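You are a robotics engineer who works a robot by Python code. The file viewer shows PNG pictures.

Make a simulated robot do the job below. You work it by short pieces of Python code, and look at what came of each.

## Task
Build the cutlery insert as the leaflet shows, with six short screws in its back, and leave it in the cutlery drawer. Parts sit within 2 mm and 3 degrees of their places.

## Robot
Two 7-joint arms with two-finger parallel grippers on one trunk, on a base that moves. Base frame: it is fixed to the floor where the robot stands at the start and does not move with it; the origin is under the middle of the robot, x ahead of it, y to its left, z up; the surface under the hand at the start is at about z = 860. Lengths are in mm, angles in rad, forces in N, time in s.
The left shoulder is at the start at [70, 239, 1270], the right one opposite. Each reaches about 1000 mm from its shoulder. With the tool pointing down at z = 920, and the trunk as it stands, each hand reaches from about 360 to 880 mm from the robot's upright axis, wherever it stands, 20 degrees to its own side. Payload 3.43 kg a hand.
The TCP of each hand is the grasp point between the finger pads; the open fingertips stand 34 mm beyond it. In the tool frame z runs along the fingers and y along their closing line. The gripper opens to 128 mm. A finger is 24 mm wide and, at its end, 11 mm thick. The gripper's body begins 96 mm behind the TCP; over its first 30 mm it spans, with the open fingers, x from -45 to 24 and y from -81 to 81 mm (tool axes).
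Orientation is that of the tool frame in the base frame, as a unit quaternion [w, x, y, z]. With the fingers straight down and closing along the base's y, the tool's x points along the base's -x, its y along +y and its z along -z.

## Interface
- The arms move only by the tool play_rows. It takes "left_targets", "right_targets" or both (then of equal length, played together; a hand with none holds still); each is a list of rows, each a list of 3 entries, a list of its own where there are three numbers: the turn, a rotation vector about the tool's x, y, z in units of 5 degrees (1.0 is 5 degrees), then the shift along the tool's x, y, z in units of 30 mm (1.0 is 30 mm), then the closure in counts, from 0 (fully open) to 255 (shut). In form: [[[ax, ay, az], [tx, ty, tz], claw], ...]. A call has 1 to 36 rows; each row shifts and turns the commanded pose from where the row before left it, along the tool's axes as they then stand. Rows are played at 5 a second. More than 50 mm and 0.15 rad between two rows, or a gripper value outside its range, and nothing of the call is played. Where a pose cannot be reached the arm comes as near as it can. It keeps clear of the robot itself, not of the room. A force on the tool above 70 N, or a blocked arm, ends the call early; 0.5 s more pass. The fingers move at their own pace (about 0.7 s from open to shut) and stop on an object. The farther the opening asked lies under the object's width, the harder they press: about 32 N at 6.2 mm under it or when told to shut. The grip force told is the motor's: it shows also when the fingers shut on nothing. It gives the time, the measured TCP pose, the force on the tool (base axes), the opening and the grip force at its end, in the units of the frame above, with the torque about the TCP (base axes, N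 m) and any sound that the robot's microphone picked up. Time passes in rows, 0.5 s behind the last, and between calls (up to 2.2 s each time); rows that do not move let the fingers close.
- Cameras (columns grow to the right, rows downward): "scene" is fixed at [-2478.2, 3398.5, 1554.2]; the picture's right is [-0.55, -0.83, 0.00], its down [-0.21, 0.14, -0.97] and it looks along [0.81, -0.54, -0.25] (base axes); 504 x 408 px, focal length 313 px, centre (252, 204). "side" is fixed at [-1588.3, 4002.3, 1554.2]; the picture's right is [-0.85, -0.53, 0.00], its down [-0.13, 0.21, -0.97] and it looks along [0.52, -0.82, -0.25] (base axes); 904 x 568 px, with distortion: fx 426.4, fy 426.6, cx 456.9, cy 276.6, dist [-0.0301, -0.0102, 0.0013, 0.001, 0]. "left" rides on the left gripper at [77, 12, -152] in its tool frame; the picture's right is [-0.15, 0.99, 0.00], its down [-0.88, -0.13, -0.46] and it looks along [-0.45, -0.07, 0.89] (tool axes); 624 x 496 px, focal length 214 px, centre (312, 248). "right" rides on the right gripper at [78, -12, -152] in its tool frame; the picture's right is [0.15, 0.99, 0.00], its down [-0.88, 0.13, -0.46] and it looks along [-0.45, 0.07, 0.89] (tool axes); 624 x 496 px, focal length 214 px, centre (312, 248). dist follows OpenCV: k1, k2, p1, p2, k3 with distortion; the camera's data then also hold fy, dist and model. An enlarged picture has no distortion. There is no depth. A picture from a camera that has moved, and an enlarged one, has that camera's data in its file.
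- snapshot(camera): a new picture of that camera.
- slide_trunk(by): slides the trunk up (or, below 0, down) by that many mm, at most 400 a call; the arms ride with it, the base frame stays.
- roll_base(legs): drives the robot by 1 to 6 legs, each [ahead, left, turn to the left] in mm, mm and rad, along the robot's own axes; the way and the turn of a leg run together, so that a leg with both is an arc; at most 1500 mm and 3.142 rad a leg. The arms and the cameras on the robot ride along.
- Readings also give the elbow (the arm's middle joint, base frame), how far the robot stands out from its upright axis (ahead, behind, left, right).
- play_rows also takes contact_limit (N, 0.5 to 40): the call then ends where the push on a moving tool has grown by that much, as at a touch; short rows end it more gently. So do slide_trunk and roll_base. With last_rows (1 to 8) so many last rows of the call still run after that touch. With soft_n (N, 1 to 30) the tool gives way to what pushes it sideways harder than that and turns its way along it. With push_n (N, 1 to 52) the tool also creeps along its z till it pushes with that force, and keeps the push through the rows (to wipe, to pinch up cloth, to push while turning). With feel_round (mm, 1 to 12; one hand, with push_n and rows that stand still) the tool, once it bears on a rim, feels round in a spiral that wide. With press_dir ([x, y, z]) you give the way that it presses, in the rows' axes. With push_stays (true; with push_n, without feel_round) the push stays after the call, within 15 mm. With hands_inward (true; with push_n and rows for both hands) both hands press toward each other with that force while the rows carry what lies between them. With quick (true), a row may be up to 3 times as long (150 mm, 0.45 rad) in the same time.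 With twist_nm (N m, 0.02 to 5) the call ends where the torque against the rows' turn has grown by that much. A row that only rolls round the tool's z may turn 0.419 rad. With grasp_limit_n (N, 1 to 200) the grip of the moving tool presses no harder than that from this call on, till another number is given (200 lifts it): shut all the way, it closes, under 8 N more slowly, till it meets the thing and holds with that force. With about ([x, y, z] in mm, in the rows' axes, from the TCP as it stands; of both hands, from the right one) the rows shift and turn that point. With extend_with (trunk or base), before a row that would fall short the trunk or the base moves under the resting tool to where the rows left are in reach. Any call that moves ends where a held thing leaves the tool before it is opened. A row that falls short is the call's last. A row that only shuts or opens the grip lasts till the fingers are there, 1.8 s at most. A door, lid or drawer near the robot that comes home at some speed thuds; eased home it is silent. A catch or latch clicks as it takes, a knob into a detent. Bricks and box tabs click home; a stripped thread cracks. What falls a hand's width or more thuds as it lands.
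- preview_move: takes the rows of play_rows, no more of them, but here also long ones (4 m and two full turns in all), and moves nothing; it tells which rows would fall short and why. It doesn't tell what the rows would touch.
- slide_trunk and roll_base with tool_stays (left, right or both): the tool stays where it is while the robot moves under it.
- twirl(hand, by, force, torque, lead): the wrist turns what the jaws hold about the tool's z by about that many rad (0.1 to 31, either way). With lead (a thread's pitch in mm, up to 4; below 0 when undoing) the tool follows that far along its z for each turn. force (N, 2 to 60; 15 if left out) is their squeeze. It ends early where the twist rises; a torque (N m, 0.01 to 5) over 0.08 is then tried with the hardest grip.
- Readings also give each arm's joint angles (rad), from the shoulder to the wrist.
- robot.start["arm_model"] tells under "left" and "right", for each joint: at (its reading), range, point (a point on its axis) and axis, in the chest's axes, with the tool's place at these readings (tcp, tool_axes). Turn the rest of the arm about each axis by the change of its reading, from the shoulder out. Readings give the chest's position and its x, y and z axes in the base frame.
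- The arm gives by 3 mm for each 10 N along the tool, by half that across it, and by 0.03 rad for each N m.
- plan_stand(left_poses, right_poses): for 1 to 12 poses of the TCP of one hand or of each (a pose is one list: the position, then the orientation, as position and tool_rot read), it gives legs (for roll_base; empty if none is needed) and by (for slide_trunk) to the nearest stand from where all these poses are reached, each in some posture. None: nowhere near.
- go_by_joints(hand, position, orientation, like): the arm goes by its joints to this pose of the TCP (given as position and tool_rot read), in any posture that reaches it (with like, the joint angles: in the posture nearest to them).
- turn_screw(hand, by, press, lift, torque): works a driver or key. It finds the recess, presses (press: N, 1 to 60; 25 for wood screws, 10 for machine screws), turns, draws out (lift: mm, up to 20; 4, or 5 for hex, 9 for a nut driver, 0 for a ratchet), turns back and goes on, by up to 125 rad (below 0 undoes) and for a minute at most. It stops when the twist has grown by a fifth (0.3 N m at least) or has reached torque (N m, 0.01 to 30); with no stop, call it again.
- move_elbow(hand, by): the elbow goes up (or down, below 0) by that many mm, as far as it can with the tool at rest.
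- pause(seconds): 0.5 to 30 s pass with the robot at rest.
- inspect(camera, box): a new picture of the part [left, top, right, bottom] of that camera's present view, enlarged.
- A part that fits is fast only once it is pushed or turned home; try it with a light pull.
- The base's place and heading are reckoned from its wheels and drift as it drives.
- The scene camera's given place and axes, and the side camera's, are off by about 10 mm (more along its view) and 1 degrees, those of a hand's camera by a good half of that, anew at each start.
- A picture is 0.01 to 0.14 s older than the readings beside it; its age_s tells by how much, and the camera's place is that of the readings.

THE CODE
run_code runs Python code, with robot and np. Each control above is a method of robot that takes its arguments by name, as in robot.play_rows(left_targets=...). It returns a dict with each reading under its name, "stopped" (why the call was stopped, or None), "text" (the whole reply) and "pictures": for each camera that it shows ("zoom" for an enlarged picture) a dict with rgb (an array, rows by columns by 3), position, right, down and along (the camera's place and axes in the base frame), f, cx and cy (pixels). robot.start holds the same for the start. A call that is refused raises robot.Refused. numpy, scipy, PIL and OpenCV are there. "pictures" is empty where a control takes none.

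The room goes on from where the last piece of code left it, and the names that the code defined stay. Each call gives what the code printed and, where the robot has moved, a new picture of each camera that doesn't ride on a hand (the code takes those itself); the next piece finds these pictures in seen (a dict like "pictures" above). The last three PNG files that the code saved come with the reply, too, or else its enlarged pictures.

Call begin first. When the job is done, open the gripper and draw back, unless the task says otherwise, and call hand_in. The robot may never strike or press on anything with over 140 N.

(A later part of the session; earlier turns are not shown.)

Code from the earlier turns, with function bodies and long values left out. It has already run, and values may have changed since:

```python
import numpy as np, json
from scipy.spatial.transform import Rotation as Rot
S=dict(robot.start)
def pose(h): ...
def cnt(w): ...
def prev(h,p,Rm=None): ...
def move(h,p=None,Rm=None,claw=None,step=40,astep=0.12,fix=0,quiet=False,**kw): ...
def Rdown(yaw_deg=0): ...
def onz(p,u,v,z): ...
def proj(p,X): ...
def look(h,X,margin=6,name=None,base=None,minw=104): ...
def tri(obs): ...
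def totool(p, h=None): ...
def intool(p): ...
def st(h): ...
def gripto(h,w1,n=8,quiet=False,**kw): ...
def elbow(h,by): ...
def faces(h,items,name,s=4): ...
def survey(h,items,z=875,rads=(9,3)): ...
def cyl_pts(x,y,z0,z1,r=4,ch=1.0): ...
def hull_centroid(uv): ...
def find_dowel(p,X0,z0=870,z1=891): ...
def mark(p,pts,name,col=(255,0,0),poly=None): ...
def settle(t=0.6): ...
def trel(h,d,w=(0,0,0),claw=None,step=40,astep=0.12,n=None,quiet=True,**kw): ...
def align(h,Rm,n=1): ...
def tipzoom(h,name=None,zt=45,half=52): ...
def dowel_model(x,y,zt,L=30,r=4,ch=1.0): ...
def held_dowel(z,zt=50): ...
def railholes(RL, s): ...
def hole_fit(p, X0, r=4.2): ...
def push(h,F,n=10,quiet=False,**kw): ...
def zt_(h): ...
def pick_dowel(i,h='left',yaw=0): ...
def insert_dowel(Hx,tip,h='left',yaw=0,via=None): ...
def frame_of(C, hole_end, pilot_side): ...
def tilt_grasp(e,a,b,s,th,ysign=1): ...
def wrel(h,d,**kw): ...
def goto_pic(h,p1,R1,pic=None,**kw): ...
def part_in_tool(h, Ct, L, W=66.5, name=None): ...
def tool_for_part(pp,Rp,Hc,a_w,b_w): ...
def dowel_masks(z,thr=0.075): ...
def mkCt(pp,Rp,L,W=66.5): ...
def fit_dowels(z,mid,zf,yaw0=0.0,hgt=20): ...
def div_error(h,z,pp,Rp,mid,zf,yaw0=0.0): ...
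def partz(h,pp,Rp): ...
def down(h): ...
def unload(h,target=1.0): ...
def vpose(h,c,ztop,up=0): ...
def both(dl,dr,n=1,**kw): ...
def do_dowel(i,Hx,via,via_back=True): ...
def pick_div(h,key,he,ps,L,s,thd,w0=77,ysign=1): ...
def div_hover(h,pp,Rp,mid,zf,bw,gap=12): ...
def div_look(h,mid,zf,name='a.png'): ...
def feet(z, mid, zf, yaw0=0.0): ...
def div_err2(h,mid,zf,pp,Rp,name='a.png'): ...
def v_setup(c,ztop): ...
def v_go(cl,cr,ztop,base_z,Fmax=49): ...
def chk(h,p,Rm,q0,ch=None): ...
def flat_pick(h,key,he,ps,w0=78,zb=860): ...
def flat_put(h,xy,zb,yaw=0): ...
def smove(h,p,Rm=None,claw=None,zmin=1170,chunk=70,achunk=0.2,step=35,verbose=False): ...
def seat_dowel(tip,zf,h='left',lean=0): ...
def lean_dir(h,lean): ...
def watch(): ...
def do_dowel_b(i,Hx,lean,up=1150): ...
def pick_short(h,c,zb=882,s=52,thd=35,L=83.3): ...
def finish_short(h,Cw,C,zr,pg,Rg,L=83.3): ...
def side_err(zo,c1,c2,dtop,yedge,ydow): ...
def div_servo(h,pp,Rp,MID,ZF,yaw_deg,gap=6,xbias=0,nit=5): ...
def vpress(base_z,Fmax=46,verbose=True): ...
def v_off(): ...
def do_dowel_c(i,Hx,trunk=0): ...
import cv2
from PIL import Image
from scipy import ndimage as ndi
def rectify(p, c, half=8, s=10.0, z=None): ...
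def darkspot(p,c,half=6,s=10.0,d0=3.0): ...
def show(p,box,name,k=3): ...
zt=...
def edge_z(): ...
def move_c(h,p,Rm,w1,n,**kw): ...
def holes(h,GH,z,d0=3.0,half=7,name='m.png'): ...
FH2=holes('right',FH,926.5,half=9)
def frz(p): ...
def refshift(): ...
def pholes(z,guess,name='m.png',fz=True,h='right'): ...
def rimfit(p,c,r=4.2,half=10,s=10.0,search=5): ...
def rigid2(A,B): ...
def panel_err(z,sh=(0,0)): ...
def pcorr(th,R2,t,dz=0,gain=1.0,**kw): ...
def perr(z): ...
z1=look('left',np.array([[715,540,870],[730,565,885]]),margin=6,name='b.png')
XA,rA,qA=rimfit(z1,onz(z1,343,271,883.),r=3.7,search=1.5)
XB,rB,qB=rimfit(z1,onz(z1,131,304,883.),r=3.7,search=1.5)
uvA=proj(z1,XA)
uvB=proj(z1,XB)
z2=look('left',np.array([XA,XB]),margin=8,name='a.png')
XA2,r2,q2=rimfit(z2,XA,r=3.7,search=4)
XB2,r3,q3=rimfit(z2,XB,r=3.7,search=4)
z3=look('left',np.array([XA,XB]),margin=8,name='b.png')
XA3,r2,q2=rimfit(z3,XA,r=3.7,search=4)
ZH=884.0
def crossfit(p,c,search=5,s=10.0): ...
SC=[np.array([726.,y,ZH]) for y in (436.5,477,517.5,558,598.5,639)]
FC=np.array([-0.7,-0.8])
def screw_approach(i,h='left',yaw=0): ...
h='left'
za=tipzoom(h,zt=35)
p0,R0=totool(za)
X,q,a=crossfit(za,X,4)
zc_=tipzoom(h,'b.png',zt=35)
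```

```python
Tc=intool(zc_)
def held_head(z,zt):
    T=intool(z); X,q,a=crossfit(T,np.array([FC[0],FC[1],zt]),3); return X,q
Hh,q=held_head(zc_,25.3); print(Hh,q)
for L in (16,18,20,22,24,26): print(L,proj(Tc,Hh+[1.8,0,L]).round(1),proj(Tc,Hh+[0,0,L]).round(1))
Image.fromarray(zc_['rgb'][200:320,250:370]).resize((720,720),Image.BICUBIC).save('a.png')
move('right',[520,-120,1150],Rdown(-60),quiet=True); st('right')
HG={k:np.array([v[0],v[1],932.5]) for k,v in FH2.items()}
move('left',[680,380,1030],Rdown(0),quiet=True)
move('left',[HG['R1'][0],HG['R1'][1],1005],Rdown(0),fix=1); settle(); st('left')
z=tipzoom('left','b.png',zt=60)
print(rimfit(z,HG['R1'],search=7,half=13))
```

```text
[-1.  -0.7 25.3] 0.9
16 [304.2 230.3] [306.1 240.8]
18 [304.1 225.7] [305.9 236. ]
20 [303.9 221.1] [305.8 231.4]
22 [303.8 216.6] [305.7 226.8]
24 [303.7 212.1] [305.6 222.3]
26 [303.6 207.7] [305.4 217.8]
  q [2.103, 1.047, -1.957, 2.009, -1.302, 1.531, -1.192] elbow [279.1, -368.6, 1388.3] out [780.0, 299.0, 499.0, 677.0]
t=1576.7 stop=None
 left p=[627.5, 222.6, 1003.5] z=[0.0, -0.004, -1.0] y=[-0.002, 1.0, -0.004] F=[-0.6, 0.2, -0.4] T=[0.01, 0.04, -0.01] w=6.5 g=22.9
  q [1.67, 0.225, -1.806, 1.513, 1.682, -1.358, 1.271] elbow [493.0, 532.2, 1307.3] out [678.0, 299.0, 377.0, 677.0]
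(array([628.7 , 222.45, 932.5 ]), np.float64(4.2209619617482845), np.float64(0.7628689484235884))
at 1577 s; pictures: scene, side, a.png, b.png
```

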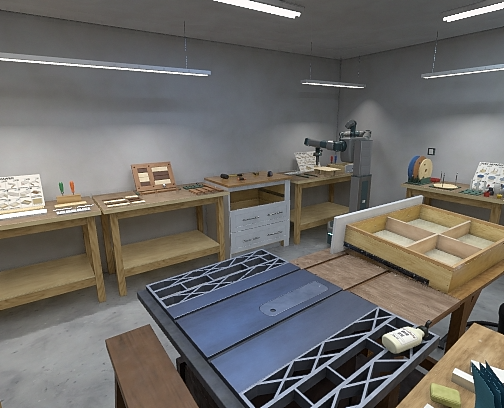

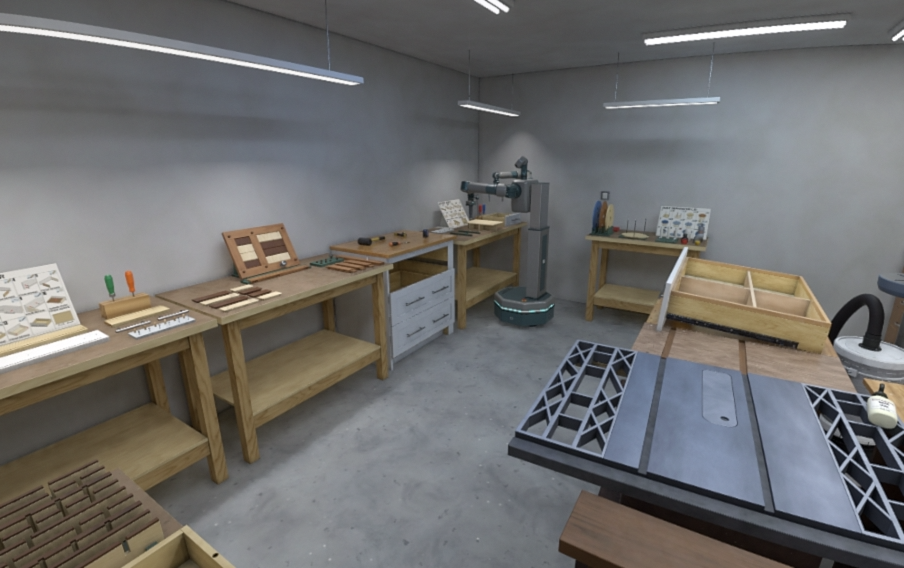

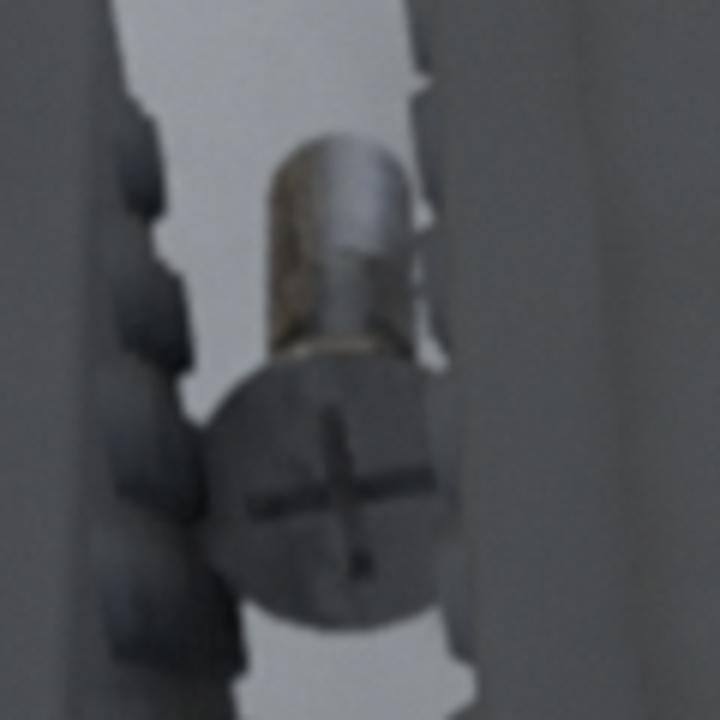

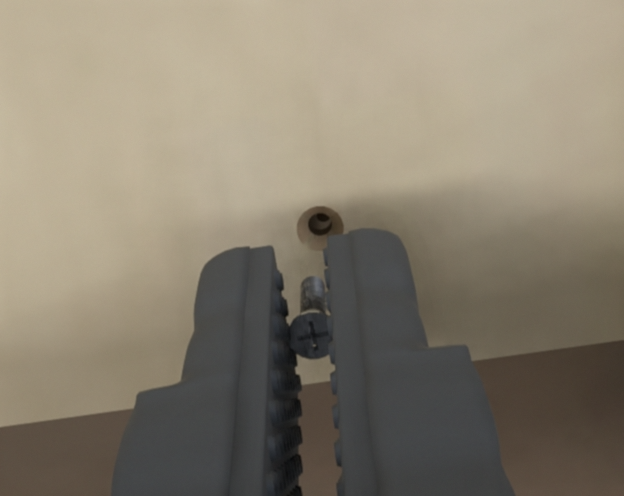

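```python
def screw_hover(Hx,Hh,h='left'):
    out=None
    for it,zt in enumerate((66,63,61,60,59)):
        z=tipzoom(h,'a.png',zt=50); p0,R0=totool(z); X,rr,ql=rimfit(z,Hx,search=5 if it==0 else 2.5,half=11)
        e=R0.T@(X-p0)-np.array([Hh[0],Hh[1]+0.15,zt]); print('  hole',X,round(rr,2),round(ql,2),'e',e)
        assert abs(rr-4.2)<0.35 and ql>0.35
        Hx=X
        if it>0 and np.abs(e[:2]).max()<0.45: break
        trel(h,[e[0]*0.8,e[1]*0.8,max(e[2],0.5)],step=4); settle()
    return X,e[2]+zt
X,zt=screw_hover(np.array([628.7,222.45,932.5]),Hh)
print(zt)
r=trel('left',[0,0,zt-25.3-25-1],step=4,contact_limit=3); 
r=trel('left',[0,0,14],step=0.8,contact_limit=3,quiet=False); settle()
print('head above panel',zt_('left')-25.3-932.5,S['left_mean force'])
z=tipzoom('left','b.png',zt=35)
```

```text
hole [628.71 222.5  932.5 ] 4.26 0.77 e [0.08 1.56 5.73]
  hole [627.54 222.88 932.5 ] 4.18 0.8 e [ 0.37 -0.67  3.78]
  hole [627.57 222.55 932.5 ] 4.04 0.78 e [ 0.73 -0.92  0.18]
  hole [627.54 222.67 932.5 ] 3.59 0.73 e [-0.76 -0.76  1.2 ]
Traceback (most recent call last):
  File "code173", line 11, in <module>
    X,zt=screw_hover(np.array([628.7,222.45,932.5]),Hh)
         ~~~~~~~~~~~^^^^^^^^^^^^^^^^^^^^^^^^^^^^^^^^^^^
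  File "code173", line 6, in screw_hover
    assert abs(rr-4.2)<0.35 and ql>0.35
           ^^^^^^^^^^^^^^^^^^^^^^^^^^^^
AssertionError
at 1581 s; pictures: scene, side, a.png
```

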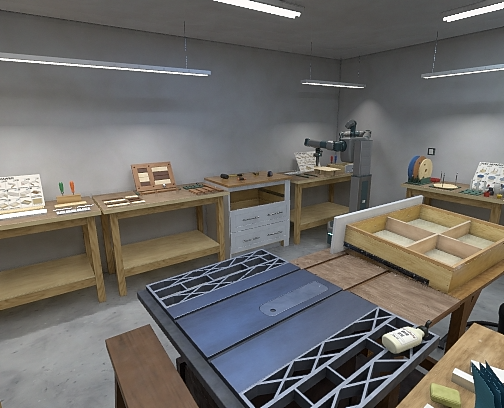

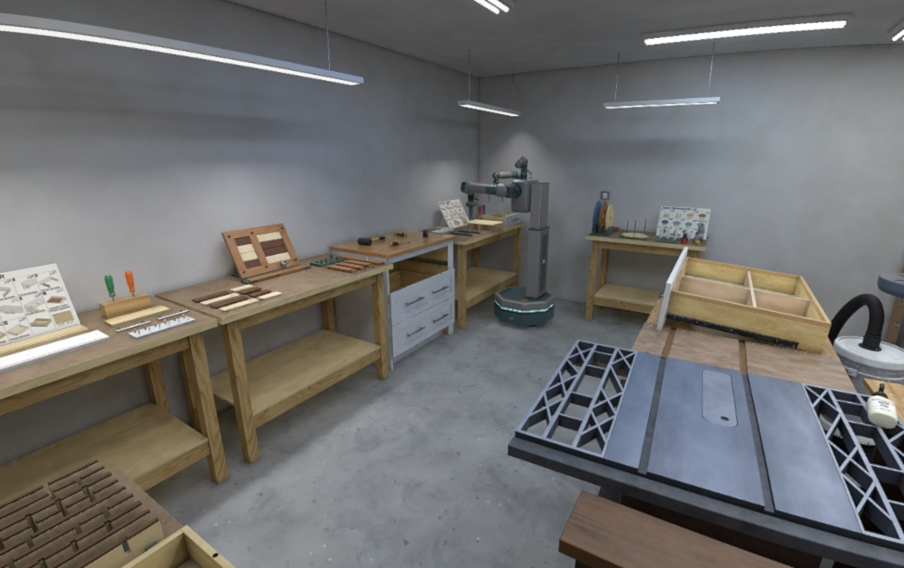

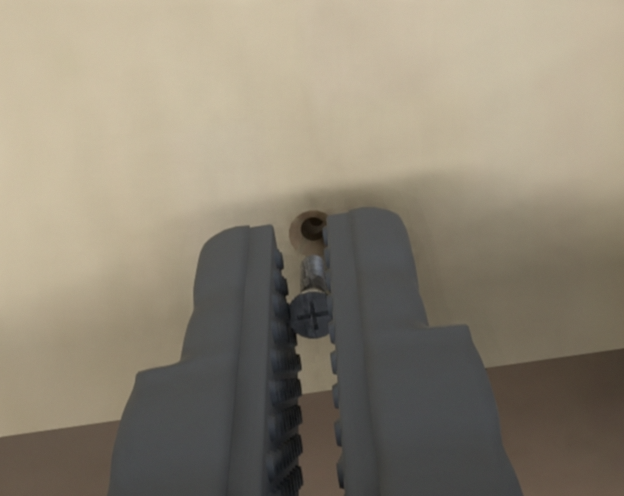

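```python
from scipy.optimize import minimize
def rimfit2(p,c,r=4.2,search=3,s=10.0):
    im,X,_=rectify(p,c,search+6,s); f=im.astype(float); g=ndi.gaussian_filter(np.log(f.mean(2)+5),1.0)
    wood=ndi.binary_erosion(ndi.gaussian_filter((f[...,0]-f[...,2])/(f.mean(2)+5),1.5)>0.15,iterations=3,border_value=1).astype(float)
    n=g.shape[0]; m=(n-1)/2; a=np.linspace(0,2*np.pi,90,endpoint=False); ca,sa=np.cos(a),np.sin(a)
    def sc(i,j,full=False):
        co=[i+(r+.25)*s*ca,j+(r+.25)*s*sa]; ci=[i+(r-.25)*s*ca,j+(r-.25)*s*sa]
        M=lambda A,c_:ndi.map_coordinates(A,c_,order=1,mode='nearest')
        w=M(wood,co)*M(wood,ci); v=np.tanh((M(g,co)-M(g,ci))/0.15)*w
        return (v.sum()/max(w.sum(),1),w.mean()) if full else v.mean()
    best=max((sc(m+di,m+dj),m+di,m+dj) for di in np.arange(-search*s,search*s+1,2) for dj in np.arange(-search*s,search*s+1,2))
    o=minimize(lambda v:-sc(*v),best[1:],method='Nelder-Mead',options=dict(xatol=.05,fatol=1e-4,initial_simplex=np.array(best[1:])+np.vstack([np.zeros(2),np.eye(2)])))
    i,j=o.x; q,vis=sc(i,j,True)
    return np.array([c[0]-(i-m)/s,c[1]-(j-m)/s,c[2]]),round(q,2),round(vis,2)
def screw_hover(Hx,Hh,h='left',zts=(66,63,61,60,59,58)):
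    for it,zt in enumerate(zts):
        z=tipzoom(h,'a.png',zt=50); p0,R0=totool(z); X,ql,vis=rimfit2(z,Hx,search=6 if it==0 else 2.5)
        e=R0.T@(X-p0)-np.array([Hh[0],Hh[1]+0.15,zt]); print('  hole',X,ql,vis,'e',e)
        assert ql>0.5 and vis>0.35
        Hx=X
        if (it>0 or zts[0]<63) and np.abs(e[:2]).max()<0.45 or it==len(zts)-1: break
        trel(h,[e[0]*0.75,e[1]*0.75,max(e[2],0.5)],step=4); settle()
    return X,e[2]+zt
X,zt=screw_hover(np.array([627.6,222.6,932.5]),Hh,zts=(60,59,58,57))
print(zt)
```

```text
hole [627.35 223.37 932.5 ] 0.86 0.59 e [-0.58 -0.06  1.21]
  hole [627.13 224.1  932.5 ] 0.85 0.57 e [-0.13 -0.41 -0.03]
58.97129287124099
at 1583 s; pictures: scene, side, a.png
```

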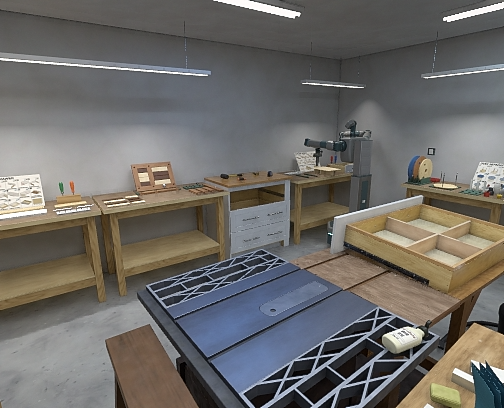

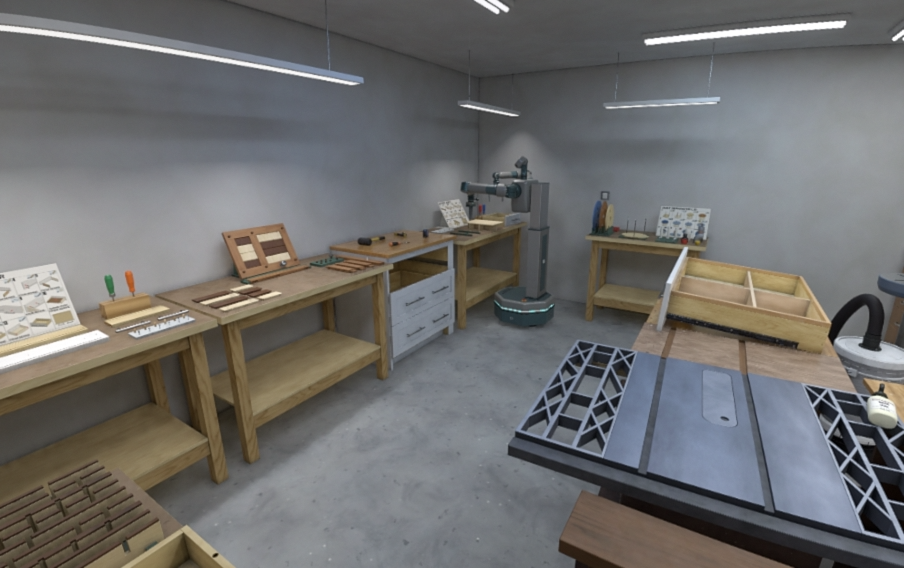

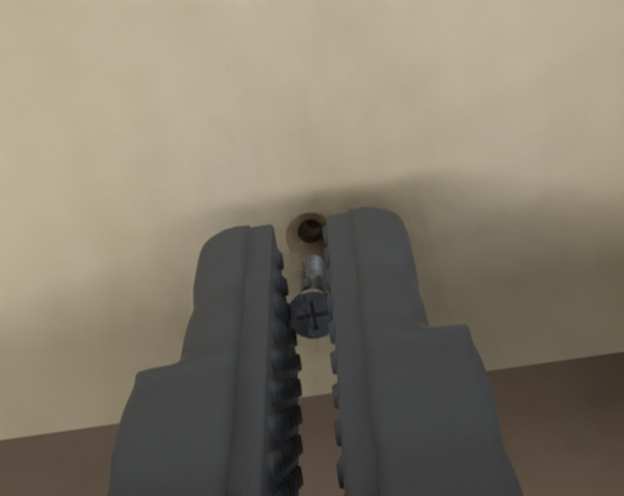

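```python
r=trel('left',[0,-0.3,6],step=3,contact_limit=3)
r=trel('left',[0,0,17],step=0.8,contact_limit=2.5,quiet=False); settle()
print('head above panel',zt_('left')-25.3-932.5,S['left_mean force'])
z=tipzoom('left','b.png',zt=35); print(held_head(z,25.3))
```

```text
t=1588.1 stop=stopped in row 18 (left hand): the force on the tool changed by as much as was asked; the 
 left p=[627.4, 224.1, 974.6] z=[-0.0, 0.006, -1.0] y=[-0.002, 1.0, 0.006] F=[-0.9, 0.5, -0.9] T=[0.08, 0.05, 0.01] w=6.5 g=23.1
head above panel 16.90000000000009 [-1.27, 1.28, 0.14]
(array([-1. , -0.7, 25.3]), 0.91)
at 1589 s; pictures: scene, side, b.png
```

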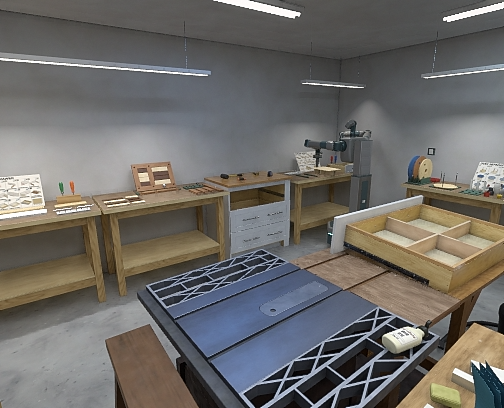

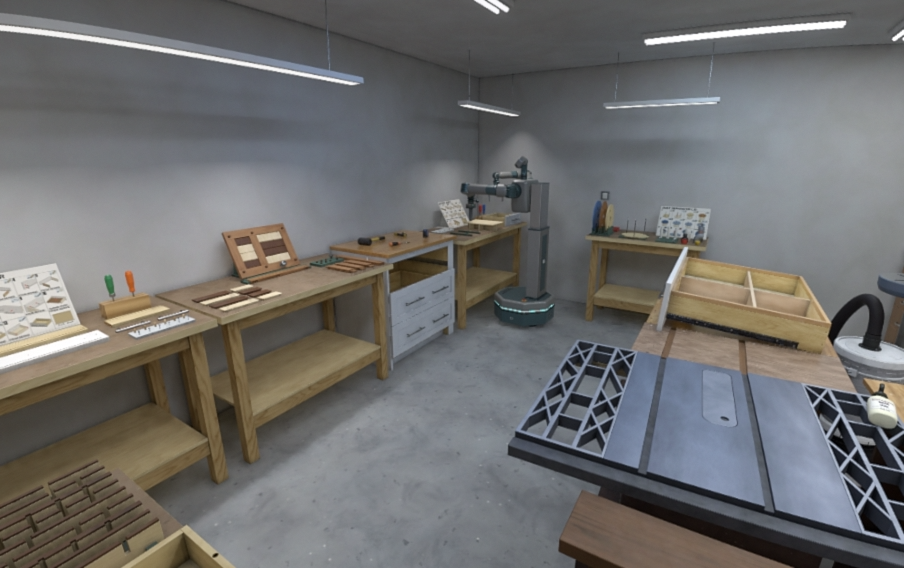

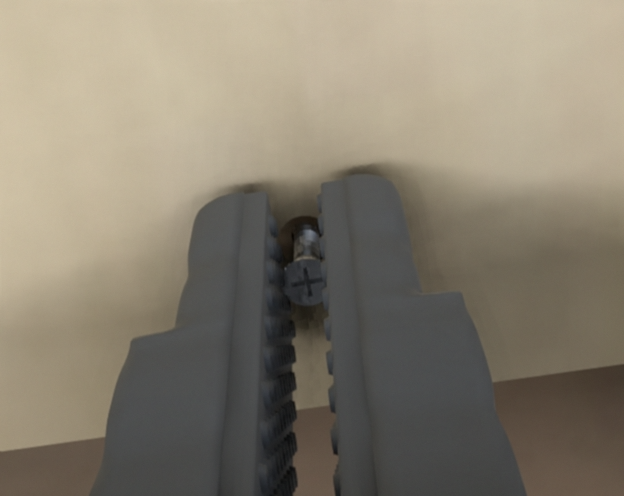

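```python
for k in range(5):
    F=np.array(S['left_mean force'])
    wrel('left',[0.25*F[0],0.25*F[1],-0.8]); settle()
    print(round(zt_('left')-25.3-932.5,1),S['left_mean force'])
    if S['left_mean force'][2]>3: break
z=tipzoom('left','b.png',zt=35); print(held_head(z,25.3))
```

```text
16.6 [0.93, 0.48, 1.87]
14.6 [0.54, 0.29, 1.91]
14.3 [0.39, -1.54, 1.66]
14.2 [-0.36, -0.2, 5.32]
(array([-1. , -0.7, 25.3]), 0.91)
at 1593 s; pictures: scene, side, b.png
```

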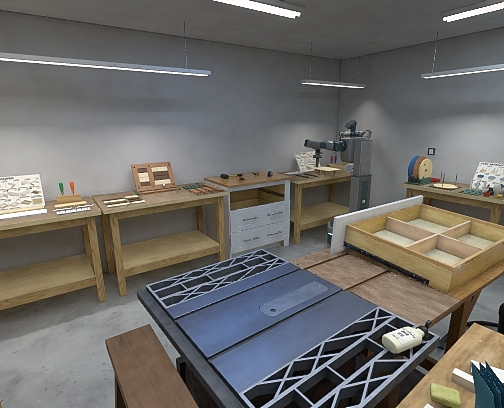

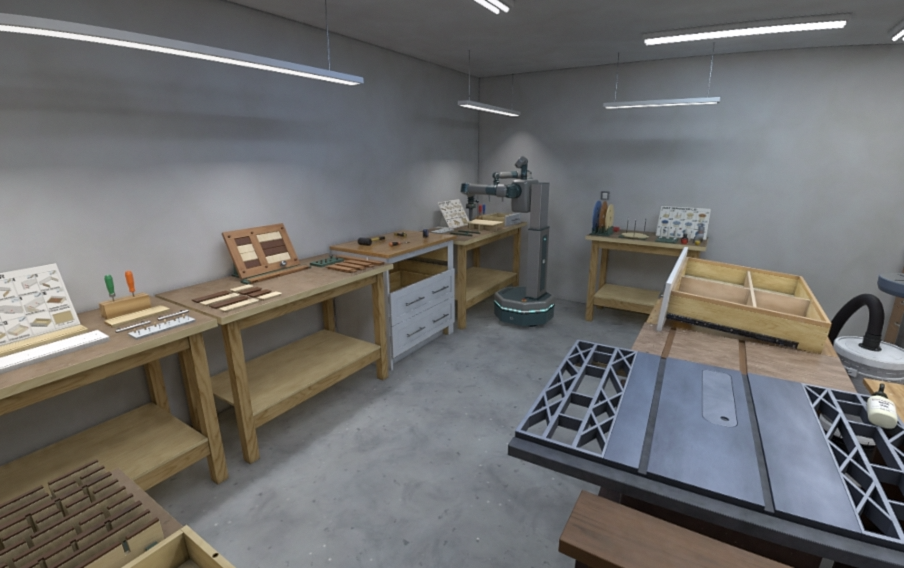

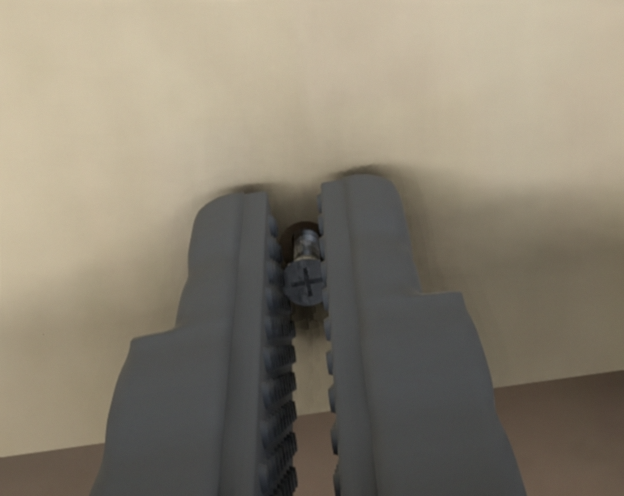

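```python
trel('left',[0,0,-0.8]); gripto('left',9,8,quiet=True); gripto('left',22,3)
z=tipzoom('left','a.png',zt=35)
trel('left',[0,0,-30],step=8,contact_limit=3)
move('left',[690,215,1000],Rdown(0),claw=cnt(70),quiet=True); settle()
z=look('left',[np.array([627.4,224,940])],4,name='b.png')
print(crossfit(z,np.array([627.4,224,946.7])), rimfit2(z,np.array([627.4,224,932.5])), z['position'])
```

```text
t=1596.9 stop=None
 left p=[625.8, 223.8, 971.9] z=[0.004, 0.004, -1.0] y=[-0.0, 1.0, 0.004] F=[-0.2, 0.0, 0.1] T=[0.0, 0.06, -0.01] w=22.0 g=0.1
 extra {'left_mean force': [0.04, 0.03, -0.14], 'right_mean force': [0.02, 0.17, 0.0]}
(array([627.8, 224. , 946.7]), 0.83, np.float64(0.0)) (array([627.16, 224.01, 932.5 ]), np.float64(0.99), np.float64(0.41)) [ 616.79  227.95 1148.11]
at 1601 s; pictures: scene, side, a.png, b.png
```

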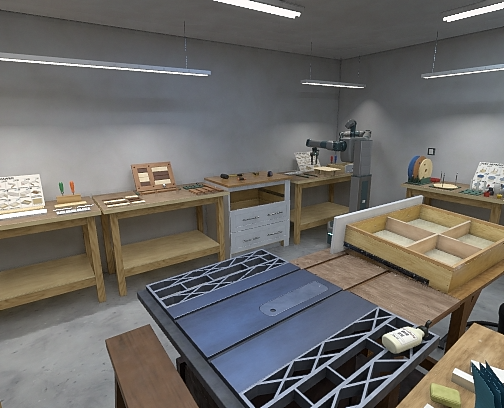

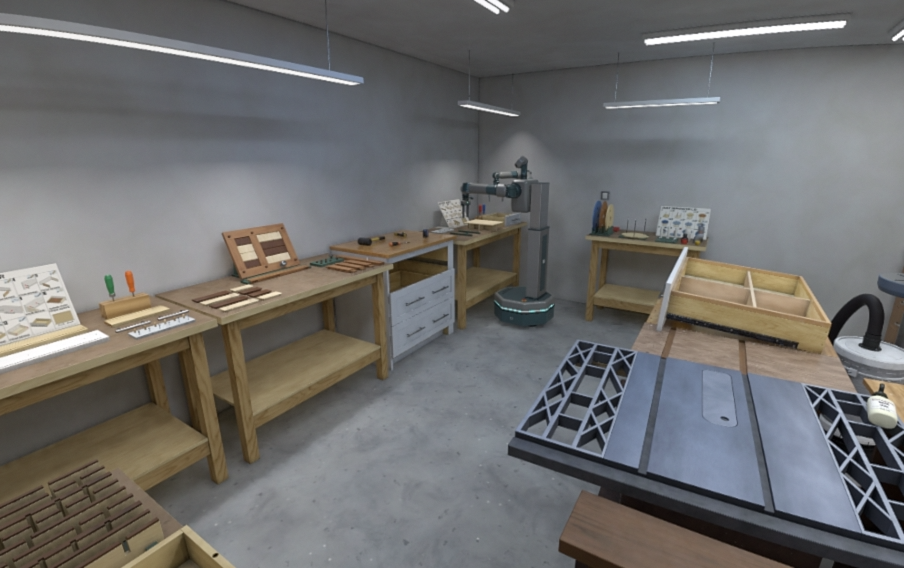

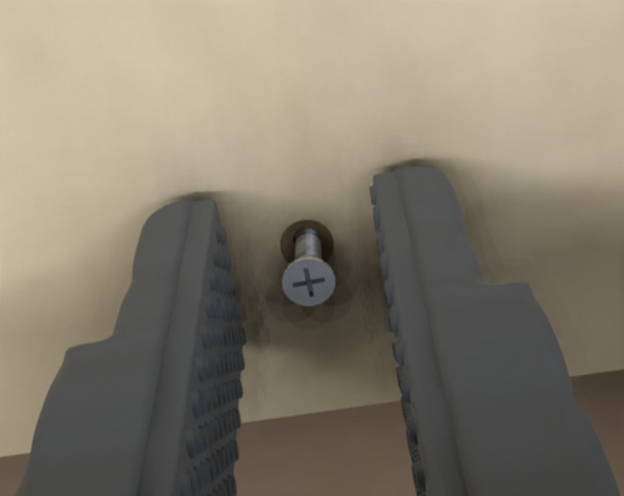

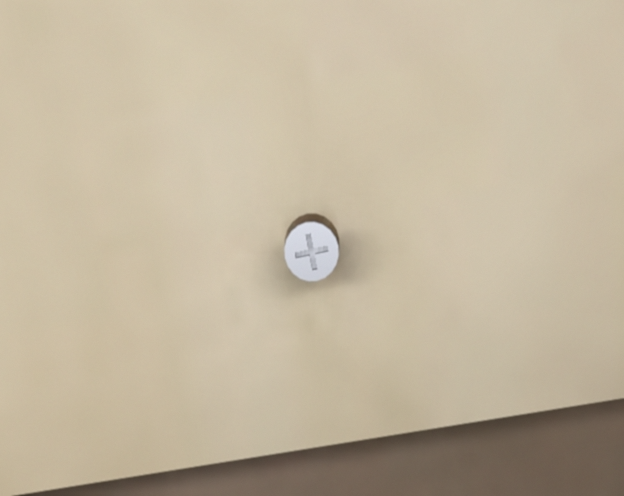

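```python
def topview(k,h='left',zt=1005):
    c=HG[k]; move(h,[c[0]+74,c[1]-10,zt],Rdown(0),claw=cnt(70),quiet=True); settle()
    z=look(h,[c],4); X,q,vis=rimfit2(z,c,search=6); HG[k]=X
    Xp,d,_=darkspot(z,np.r_[X[:2],926.5],half=3,d0=2.6)
    print(k,X,q,'pilot-panel',(Xp-X)[:2],round(d,1),'cam off',(z['position']-X)[:2])
    return rectify(z,X,half=7,s=20)[0]
ims=[topview(k) for k in ('S2','R2','L2')]
Image.fromarray(np.hstack(ims)).save('m.png')
```

```text
S2 [477.23 284.21 932.5 ] 0.97 pilot-panel [-0.38  0.3 ] 3.3 cam off [-3.12 -6.93]
R2 [356.41 223.76 932.5 ] 0.92 pilot-panel [-0.28  0.52] 2.6 cam off [-4.87  6.5 ]
L2 [437.17  93.49 932.5 ] 0.95 pilot-panel [-0.33  0.55] 3.2 cam off [-5.68 -0.82]
at 1607 s; pictures: scene, side, m.png
```

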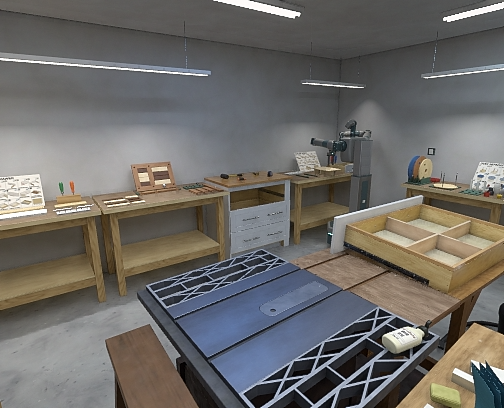

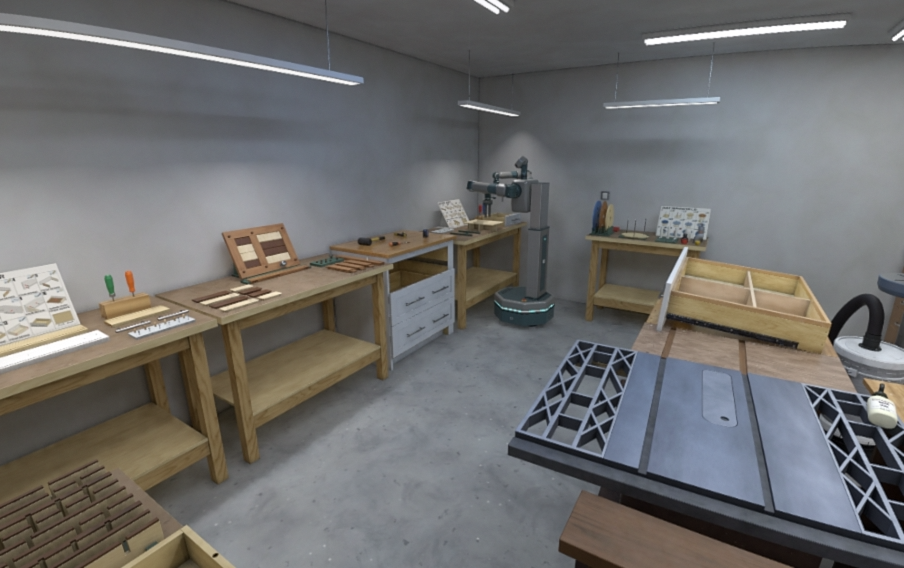

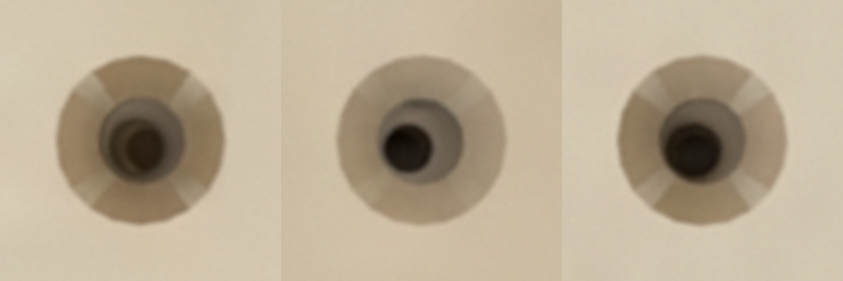

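```python
def screw_pick(i,h='left'):
    c=SC[i]; Rm=Rdown(0); ZG=26.0
    p0=pose(h)[0]
    if p0[2]<1000: move(h,[p0[0],p0[1],1005],quiet=True)
    move(h,[c[0]-25,c[1],1005],Rm,claw=cnt(24),quiet=True)
    move(h,[c[0],c[1],935],Rm,quiet=True,fix=1); settle()
    z=look(h,[c],4); X,q,a=crossfit(z,c,6); p0,R0=totool(z); assert q>0.6,(X,q)
    w=Rot.from_matrix(R0.T@Rm).as_rotvec()*0.7
    trel(h,R0.T@(X-p0)-np.r_[FC,ZG+2],w,step=8,contact_limit=4); settle()
    for it in range(5):
        z=look(h,[X],4); X,q,a=crossfit(z,X,4); p0,R0=totool(z); e=R0.T@(X-p0)-np.r_[FC,ZG]; assert q>0.6
        if abs(e[0])<1.5 and abs(e[1])<0.5 and abs(e[2])<1.5: break
        trel(h,e*0.7); settle()
    zt=e[2]+ZG
    gripto(h,10,4,quiet=True); gripto(h,5,6,quiet=True); r=gripto(h,0,2,quiet=True); assert 5.5<r[h+'_width']<8,r[h+'_width']
    r=trel(h,[0,0,-14],step=2,contact_limit=8); assert not r['stopped'],r['stopped']
    trel(h,[0,0,-30],step=10); settle()
    z=tipzoom(h,zt=35); Hh,q=held_head(z,zt); assert q>0.6,q
    print('picked',i,'e',e,'head',Hh,q,'w',r[h+'_width']); return Hh,z['rgb'][180:340,230:390]
def screw_put(k,Hh,h='left'):
    Hx=HG[k]; Rm=Rdown(0); p0=pose(h)[0]
    move(h,[p0[0]-30,p0[1]-20,1030],Rm,quiet=True)
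    move(h,[Hx[0]-0.5,Hx[1]+0.7,1022],Rm,quiet=True)
    move(h,[Hx[0]-0.5,Hx[1]+0.7,1005],Rm,quiet=True,fix=1); settle()
    X,zt=screw_hover(Hx,Hh,h); HG[k]=X
    r=trel(h,[0,0,zt-Hh[2]-27],step=3,contact_limit=3)
    r=trel(h,[0,0,15],step=0.8,contact_limit=2.5); settle()
    for n in range(9):
        F=np.array(S[h+'_mean force']); ht=zt_(h)-Hh[2]-932.5; print('  ',round(ht,1),F)
        if F[2]>3.5: break
        wrel(h,[0.15*F[0],0.15*F[1],-0.9]); settle()
    z=tipzoom(h,'a.png',zt=35); print('  head now',held_head(z,Hh[2]))
    return ht
def screw_release(h='left'):
    trel(h,[0,0,-0.8]); gripto(h,9,8,quiet=True); gripto(h,22,3,quiet=True)
    z=tipzoom(h,zt=35)
    r=trel(h,[0,0,-35],step=8,contact_limit=3); assert not r['stopped']
    return z['rgb'][180:340,230:390]
print(prev('left',[356,224,972],Rdown(0)))
Hh,im1=screw_pick(1)
ht=screw_put('R2',Hh)
if ht<16.5: im2=screw_release(); Image.fromarray(np.hstack([im1,im2])).resize((960,480)).save('b.png')
st('left')
```

```text
every row is in reach
picked 1 e [ 0.12  0.26 -0.44] head [ 0.4  -0.6  25.56] 0.86 w 6.6
  hole [357.65 223.36 932.5 ] 0.84 1.0 e [-0.6  -0.53  8.22]
  hole [358.08 222.85 932.5 ] 0.8 0.86 e [ 0.34 -0.61  2.8 ]
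  hole [357.55 223.08 932.5 ] 0.79 0.74 e [-0.4  -0.77  2.47]
  hole [358.93 223.78 932.5 ] 0.77 0.64 e [-0.08 -0.31  0.64]
   20.0 [-0.6   0.45 -0.14]
   18.4 [-1.08  1.06  0.65]
   18.5 [-1.35  1.12  0.47]
   18.3 [-0.37 -0.87  4.53]
  head now (array([ 0.3 , -0.6 , 25.56]), 0.55)
  q [1.63, 0.211, -1.82, 2.311, 1.447, -1.349, 2.112] elbow [494.8, 524.0, 1286.8] out [598.0, 299.0, 378.0, 677.0]
at 1642 s; pictures: scene, side, a.png
```

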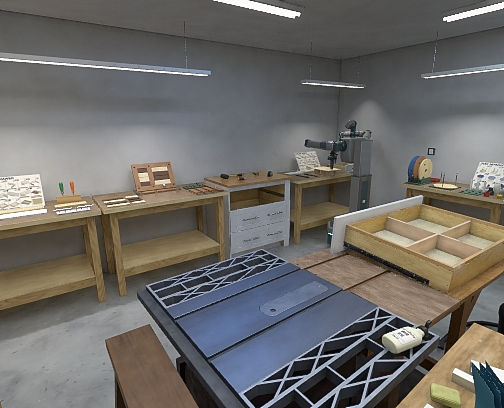

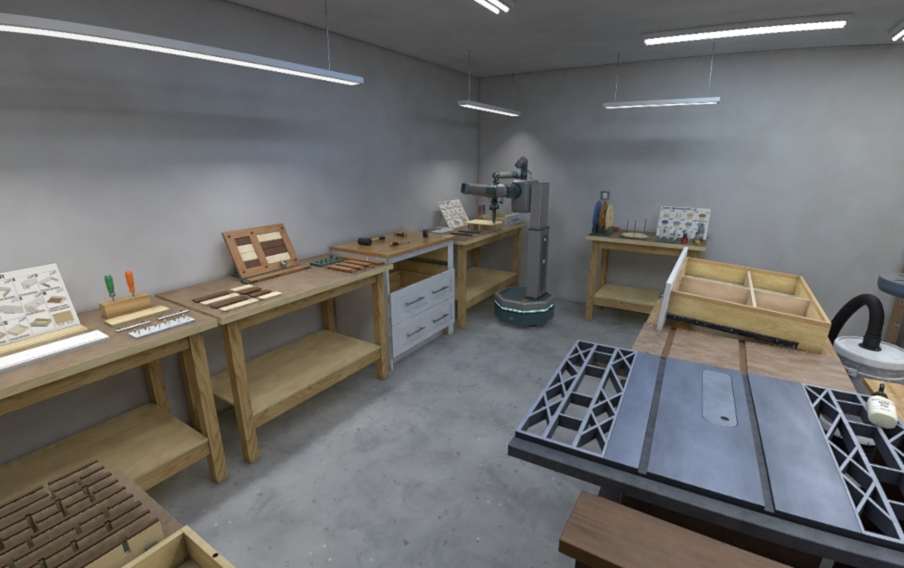

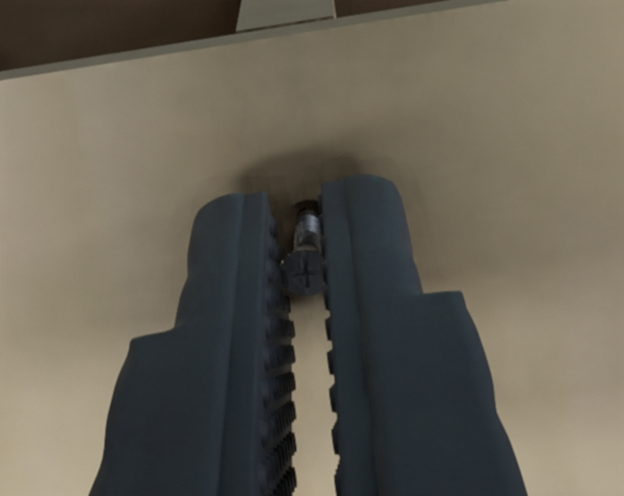

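```python
z=tipzoom('left',zt=35); T=intool(z); p0,R0=totool(z); print(p0)
a=z['rgb'][170:310,240:380].astype(float); a=np.clip((a/255)**0.6*330,0,255).astype('u1')
b=im1[0:140,10:150].astype(float); b=np.clip((b/255)**0.6*330,0,255).astype('u1')
Image.fromarray(np.hstack([a,b])).resize((1120,560),Image.BICUBIC).save('a.png')
X,ql,vis=rimfit2(z,HG['R2'],search=3); print(X,ql,vis,R0.T@(X-p0))
```

```text
[358.72 223.21 976.  ]
[357.56 223.59 932.5 ] 0.62 0.39 [ 1.07  0.6  43.5 ]
at 1642 s; pictures: a.png
```

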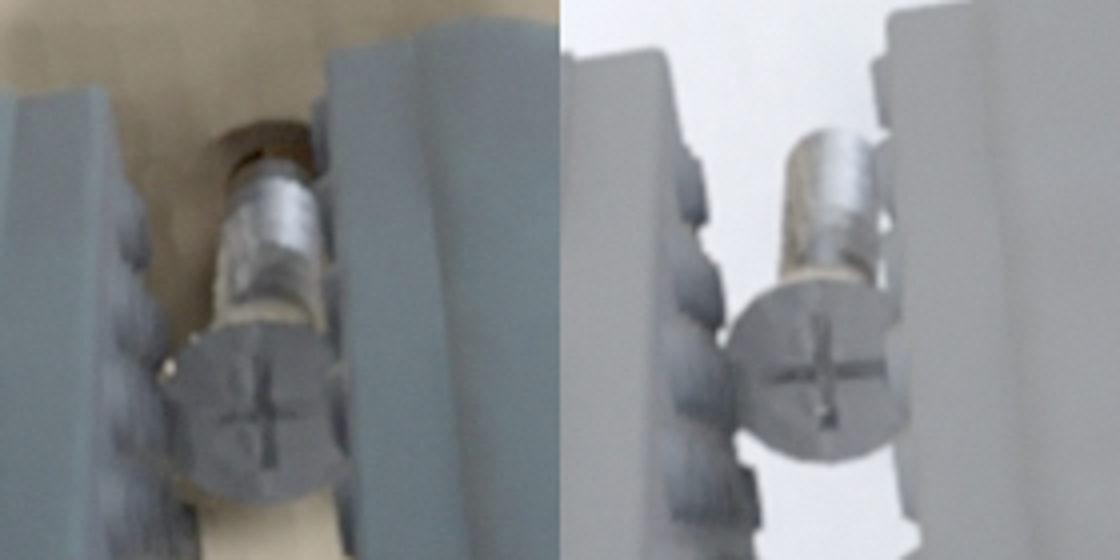

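```python
def bright(z,box=(170,310,240,380)):
    a=z['rgb'][box[0]:box[1],box[2]:box[3]].astype(float); return np.clip((a/255)**0.6*330,0,255).astype('u1')
trel('left',[0.3,0.8,-0.3]); settle(); print(S['left_mean force'],zt_('left'))
z0=tipzoom('left',zt=35)
gripto('left',9,8)
z=tipzoom('left',zt=35)
Image.fromarray(np.hstack([bright(z0),bright(z)])).resize((1120,560),Image.BICUBIC).save('a.png')
```

```text
[0.78, -1.61, 0.0] 974.9
t=1645.4 stop=None
 left p=[359.0, 225.6, 974.7] z=[-0.004, -0.006, -1.0] y=[-0.002, 1.0, -0.006] F=[0.4, 0.4, 0.4] T=[0.02, 0.02, 0.01] w=7.5 g=1.0
 extra {'left_mean force': [0.48, -1.05, 0.26], 'right_mean force': [0.0, -0.22, 0.09]}
at 1645 s; pictures: scene, side, a.png
```

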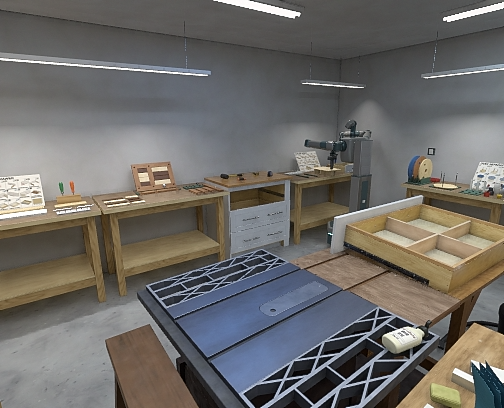

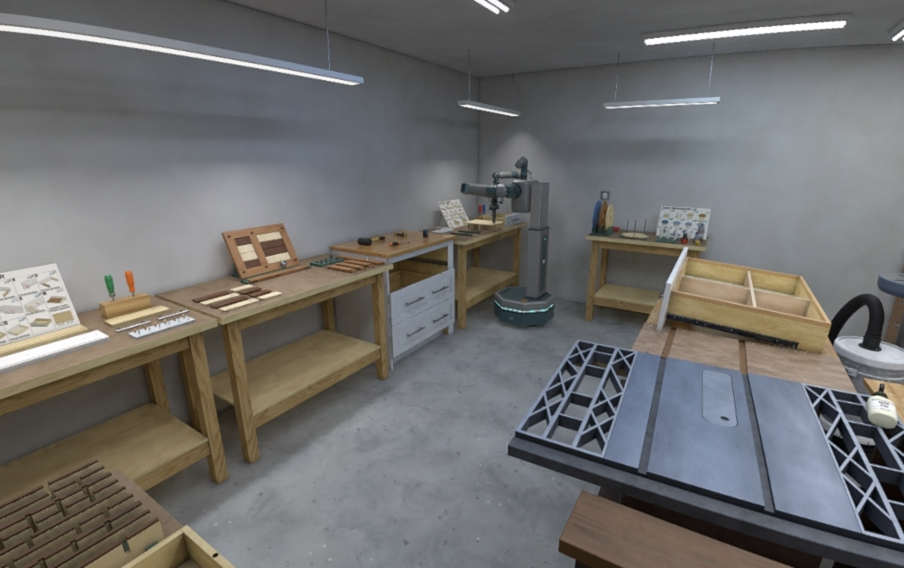

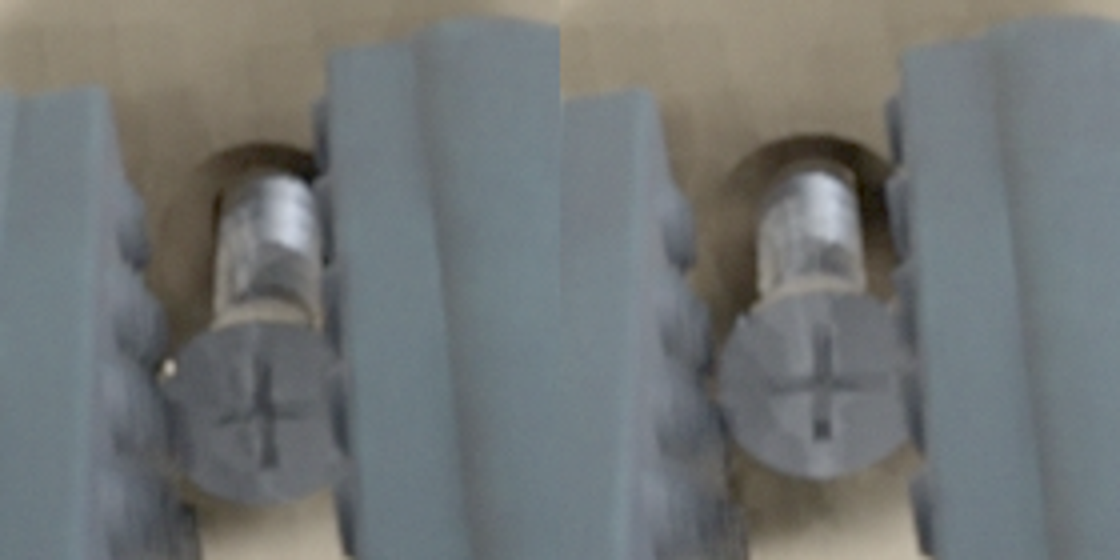

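```python
gripto('left',13,6,quiet=True); gripto('left',22,3,quiet=True)
z=tipzoom('left','a.png',zt=35)
def screw_state(k,z,zh=946.7):
    X,q,vis=rimfit2(z,HG[k],search=3); Xh,qh,a=crossfit(z,np.r_[X[:2],zh],4)
    d=Xh-z['position']; # height at which the head ray passes over the hole
    s=((X[:2]-z['position'][:2])@d[:2])/(d[:2]@d[:2]); zz=z['position'][2]+s*d[2]
    print(k,'hole',X,q,vis,'head-hole',(Xh-X)[:2],qh,'height if upright',round(zz-932.5,1),'cam off',(z['position']-X)[:2]); return X,Xh
screw_state('R2',z)
r=trel('left',[0,0,-35],step=8,contact_limit=3)
move('left',[HG['R2'][0]+50,HG['R2'][1]-10,1005],Rdown(0),claw=cnt(70),quiet=True); settle()
z=look('left',[HG['R2']],4,name='b.png'); screw_state('R2',z)
```

```text
R2 hole [357.95 224.28 932.5 ] 0.94 0.76 head-hole [0.4 0.1] 0.96 height if upright 15.1 cam off [-74.45  11.96]
R2 hole [358.22 224.47 932.5 ] 0.99 0.51 head-hole [0.9 0.3] 0.8 height if upright 21.2 cam off [-26.12  -1.8 ]
at 1652 s; pictures: scene, side, a.png, b.png
```

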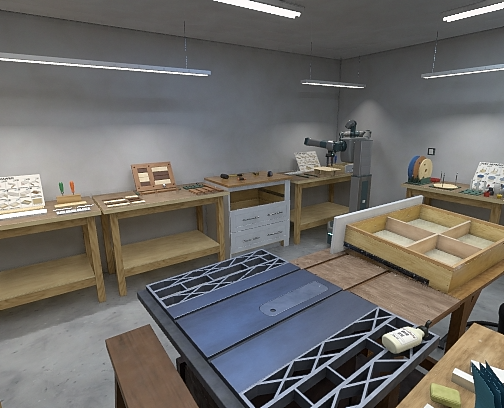

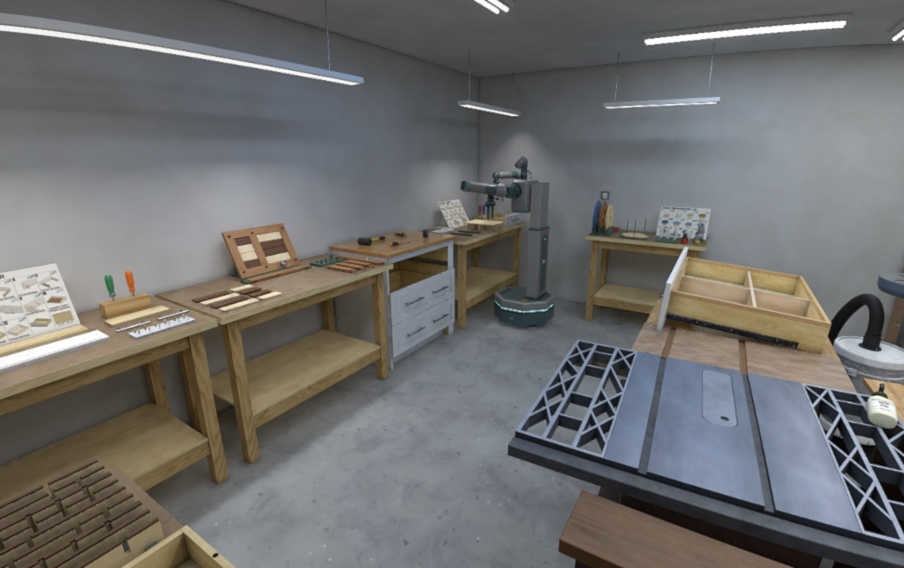

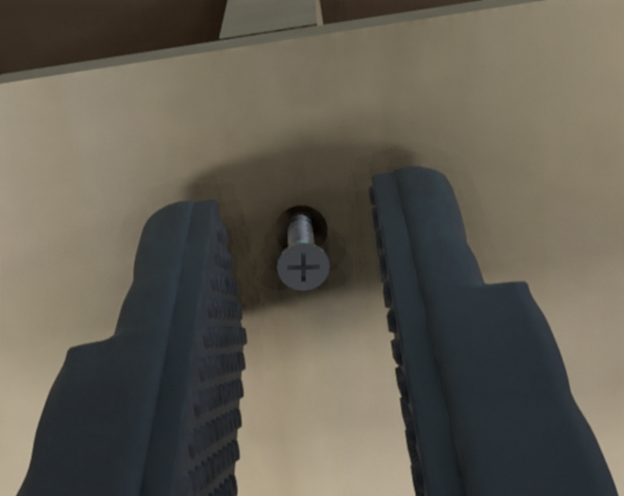

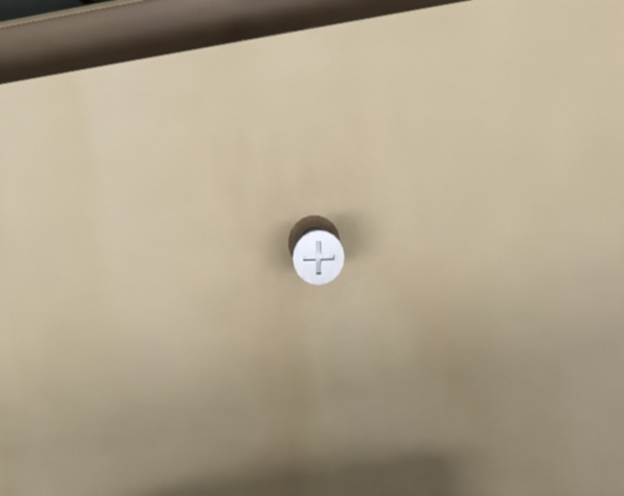

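```python
ims=[topview(k) for k in ('L2','L1','S1','S2')]
Image.fromarray(np.hstack(ims)).save('m.png')
```

```text
L2 [437.77  96.14 932.5 ] 0.96 pilot-panel [-0.08 -0.1 ] 3.4 cam off [-3.85  1.31]
L1 [546.72  94.51 932.5 ] 0.93 pilot-panel [-0.29  0.2 ] 3.3 cam off [-1.42 -1.94]
S1 [587.57 284.17 932.5 ] 0.95 pilot-panel [-0.69  0.11] 3.1 cam off [ 0.81 -6.61]
S2 [476.76 286.1  932.5 ] 0.98 pilot-panel [-0.58 -0.2 ] 3.2 cam off [-1.53 -2.95]
at 1662 s; pictures: scene, side, m.png
```

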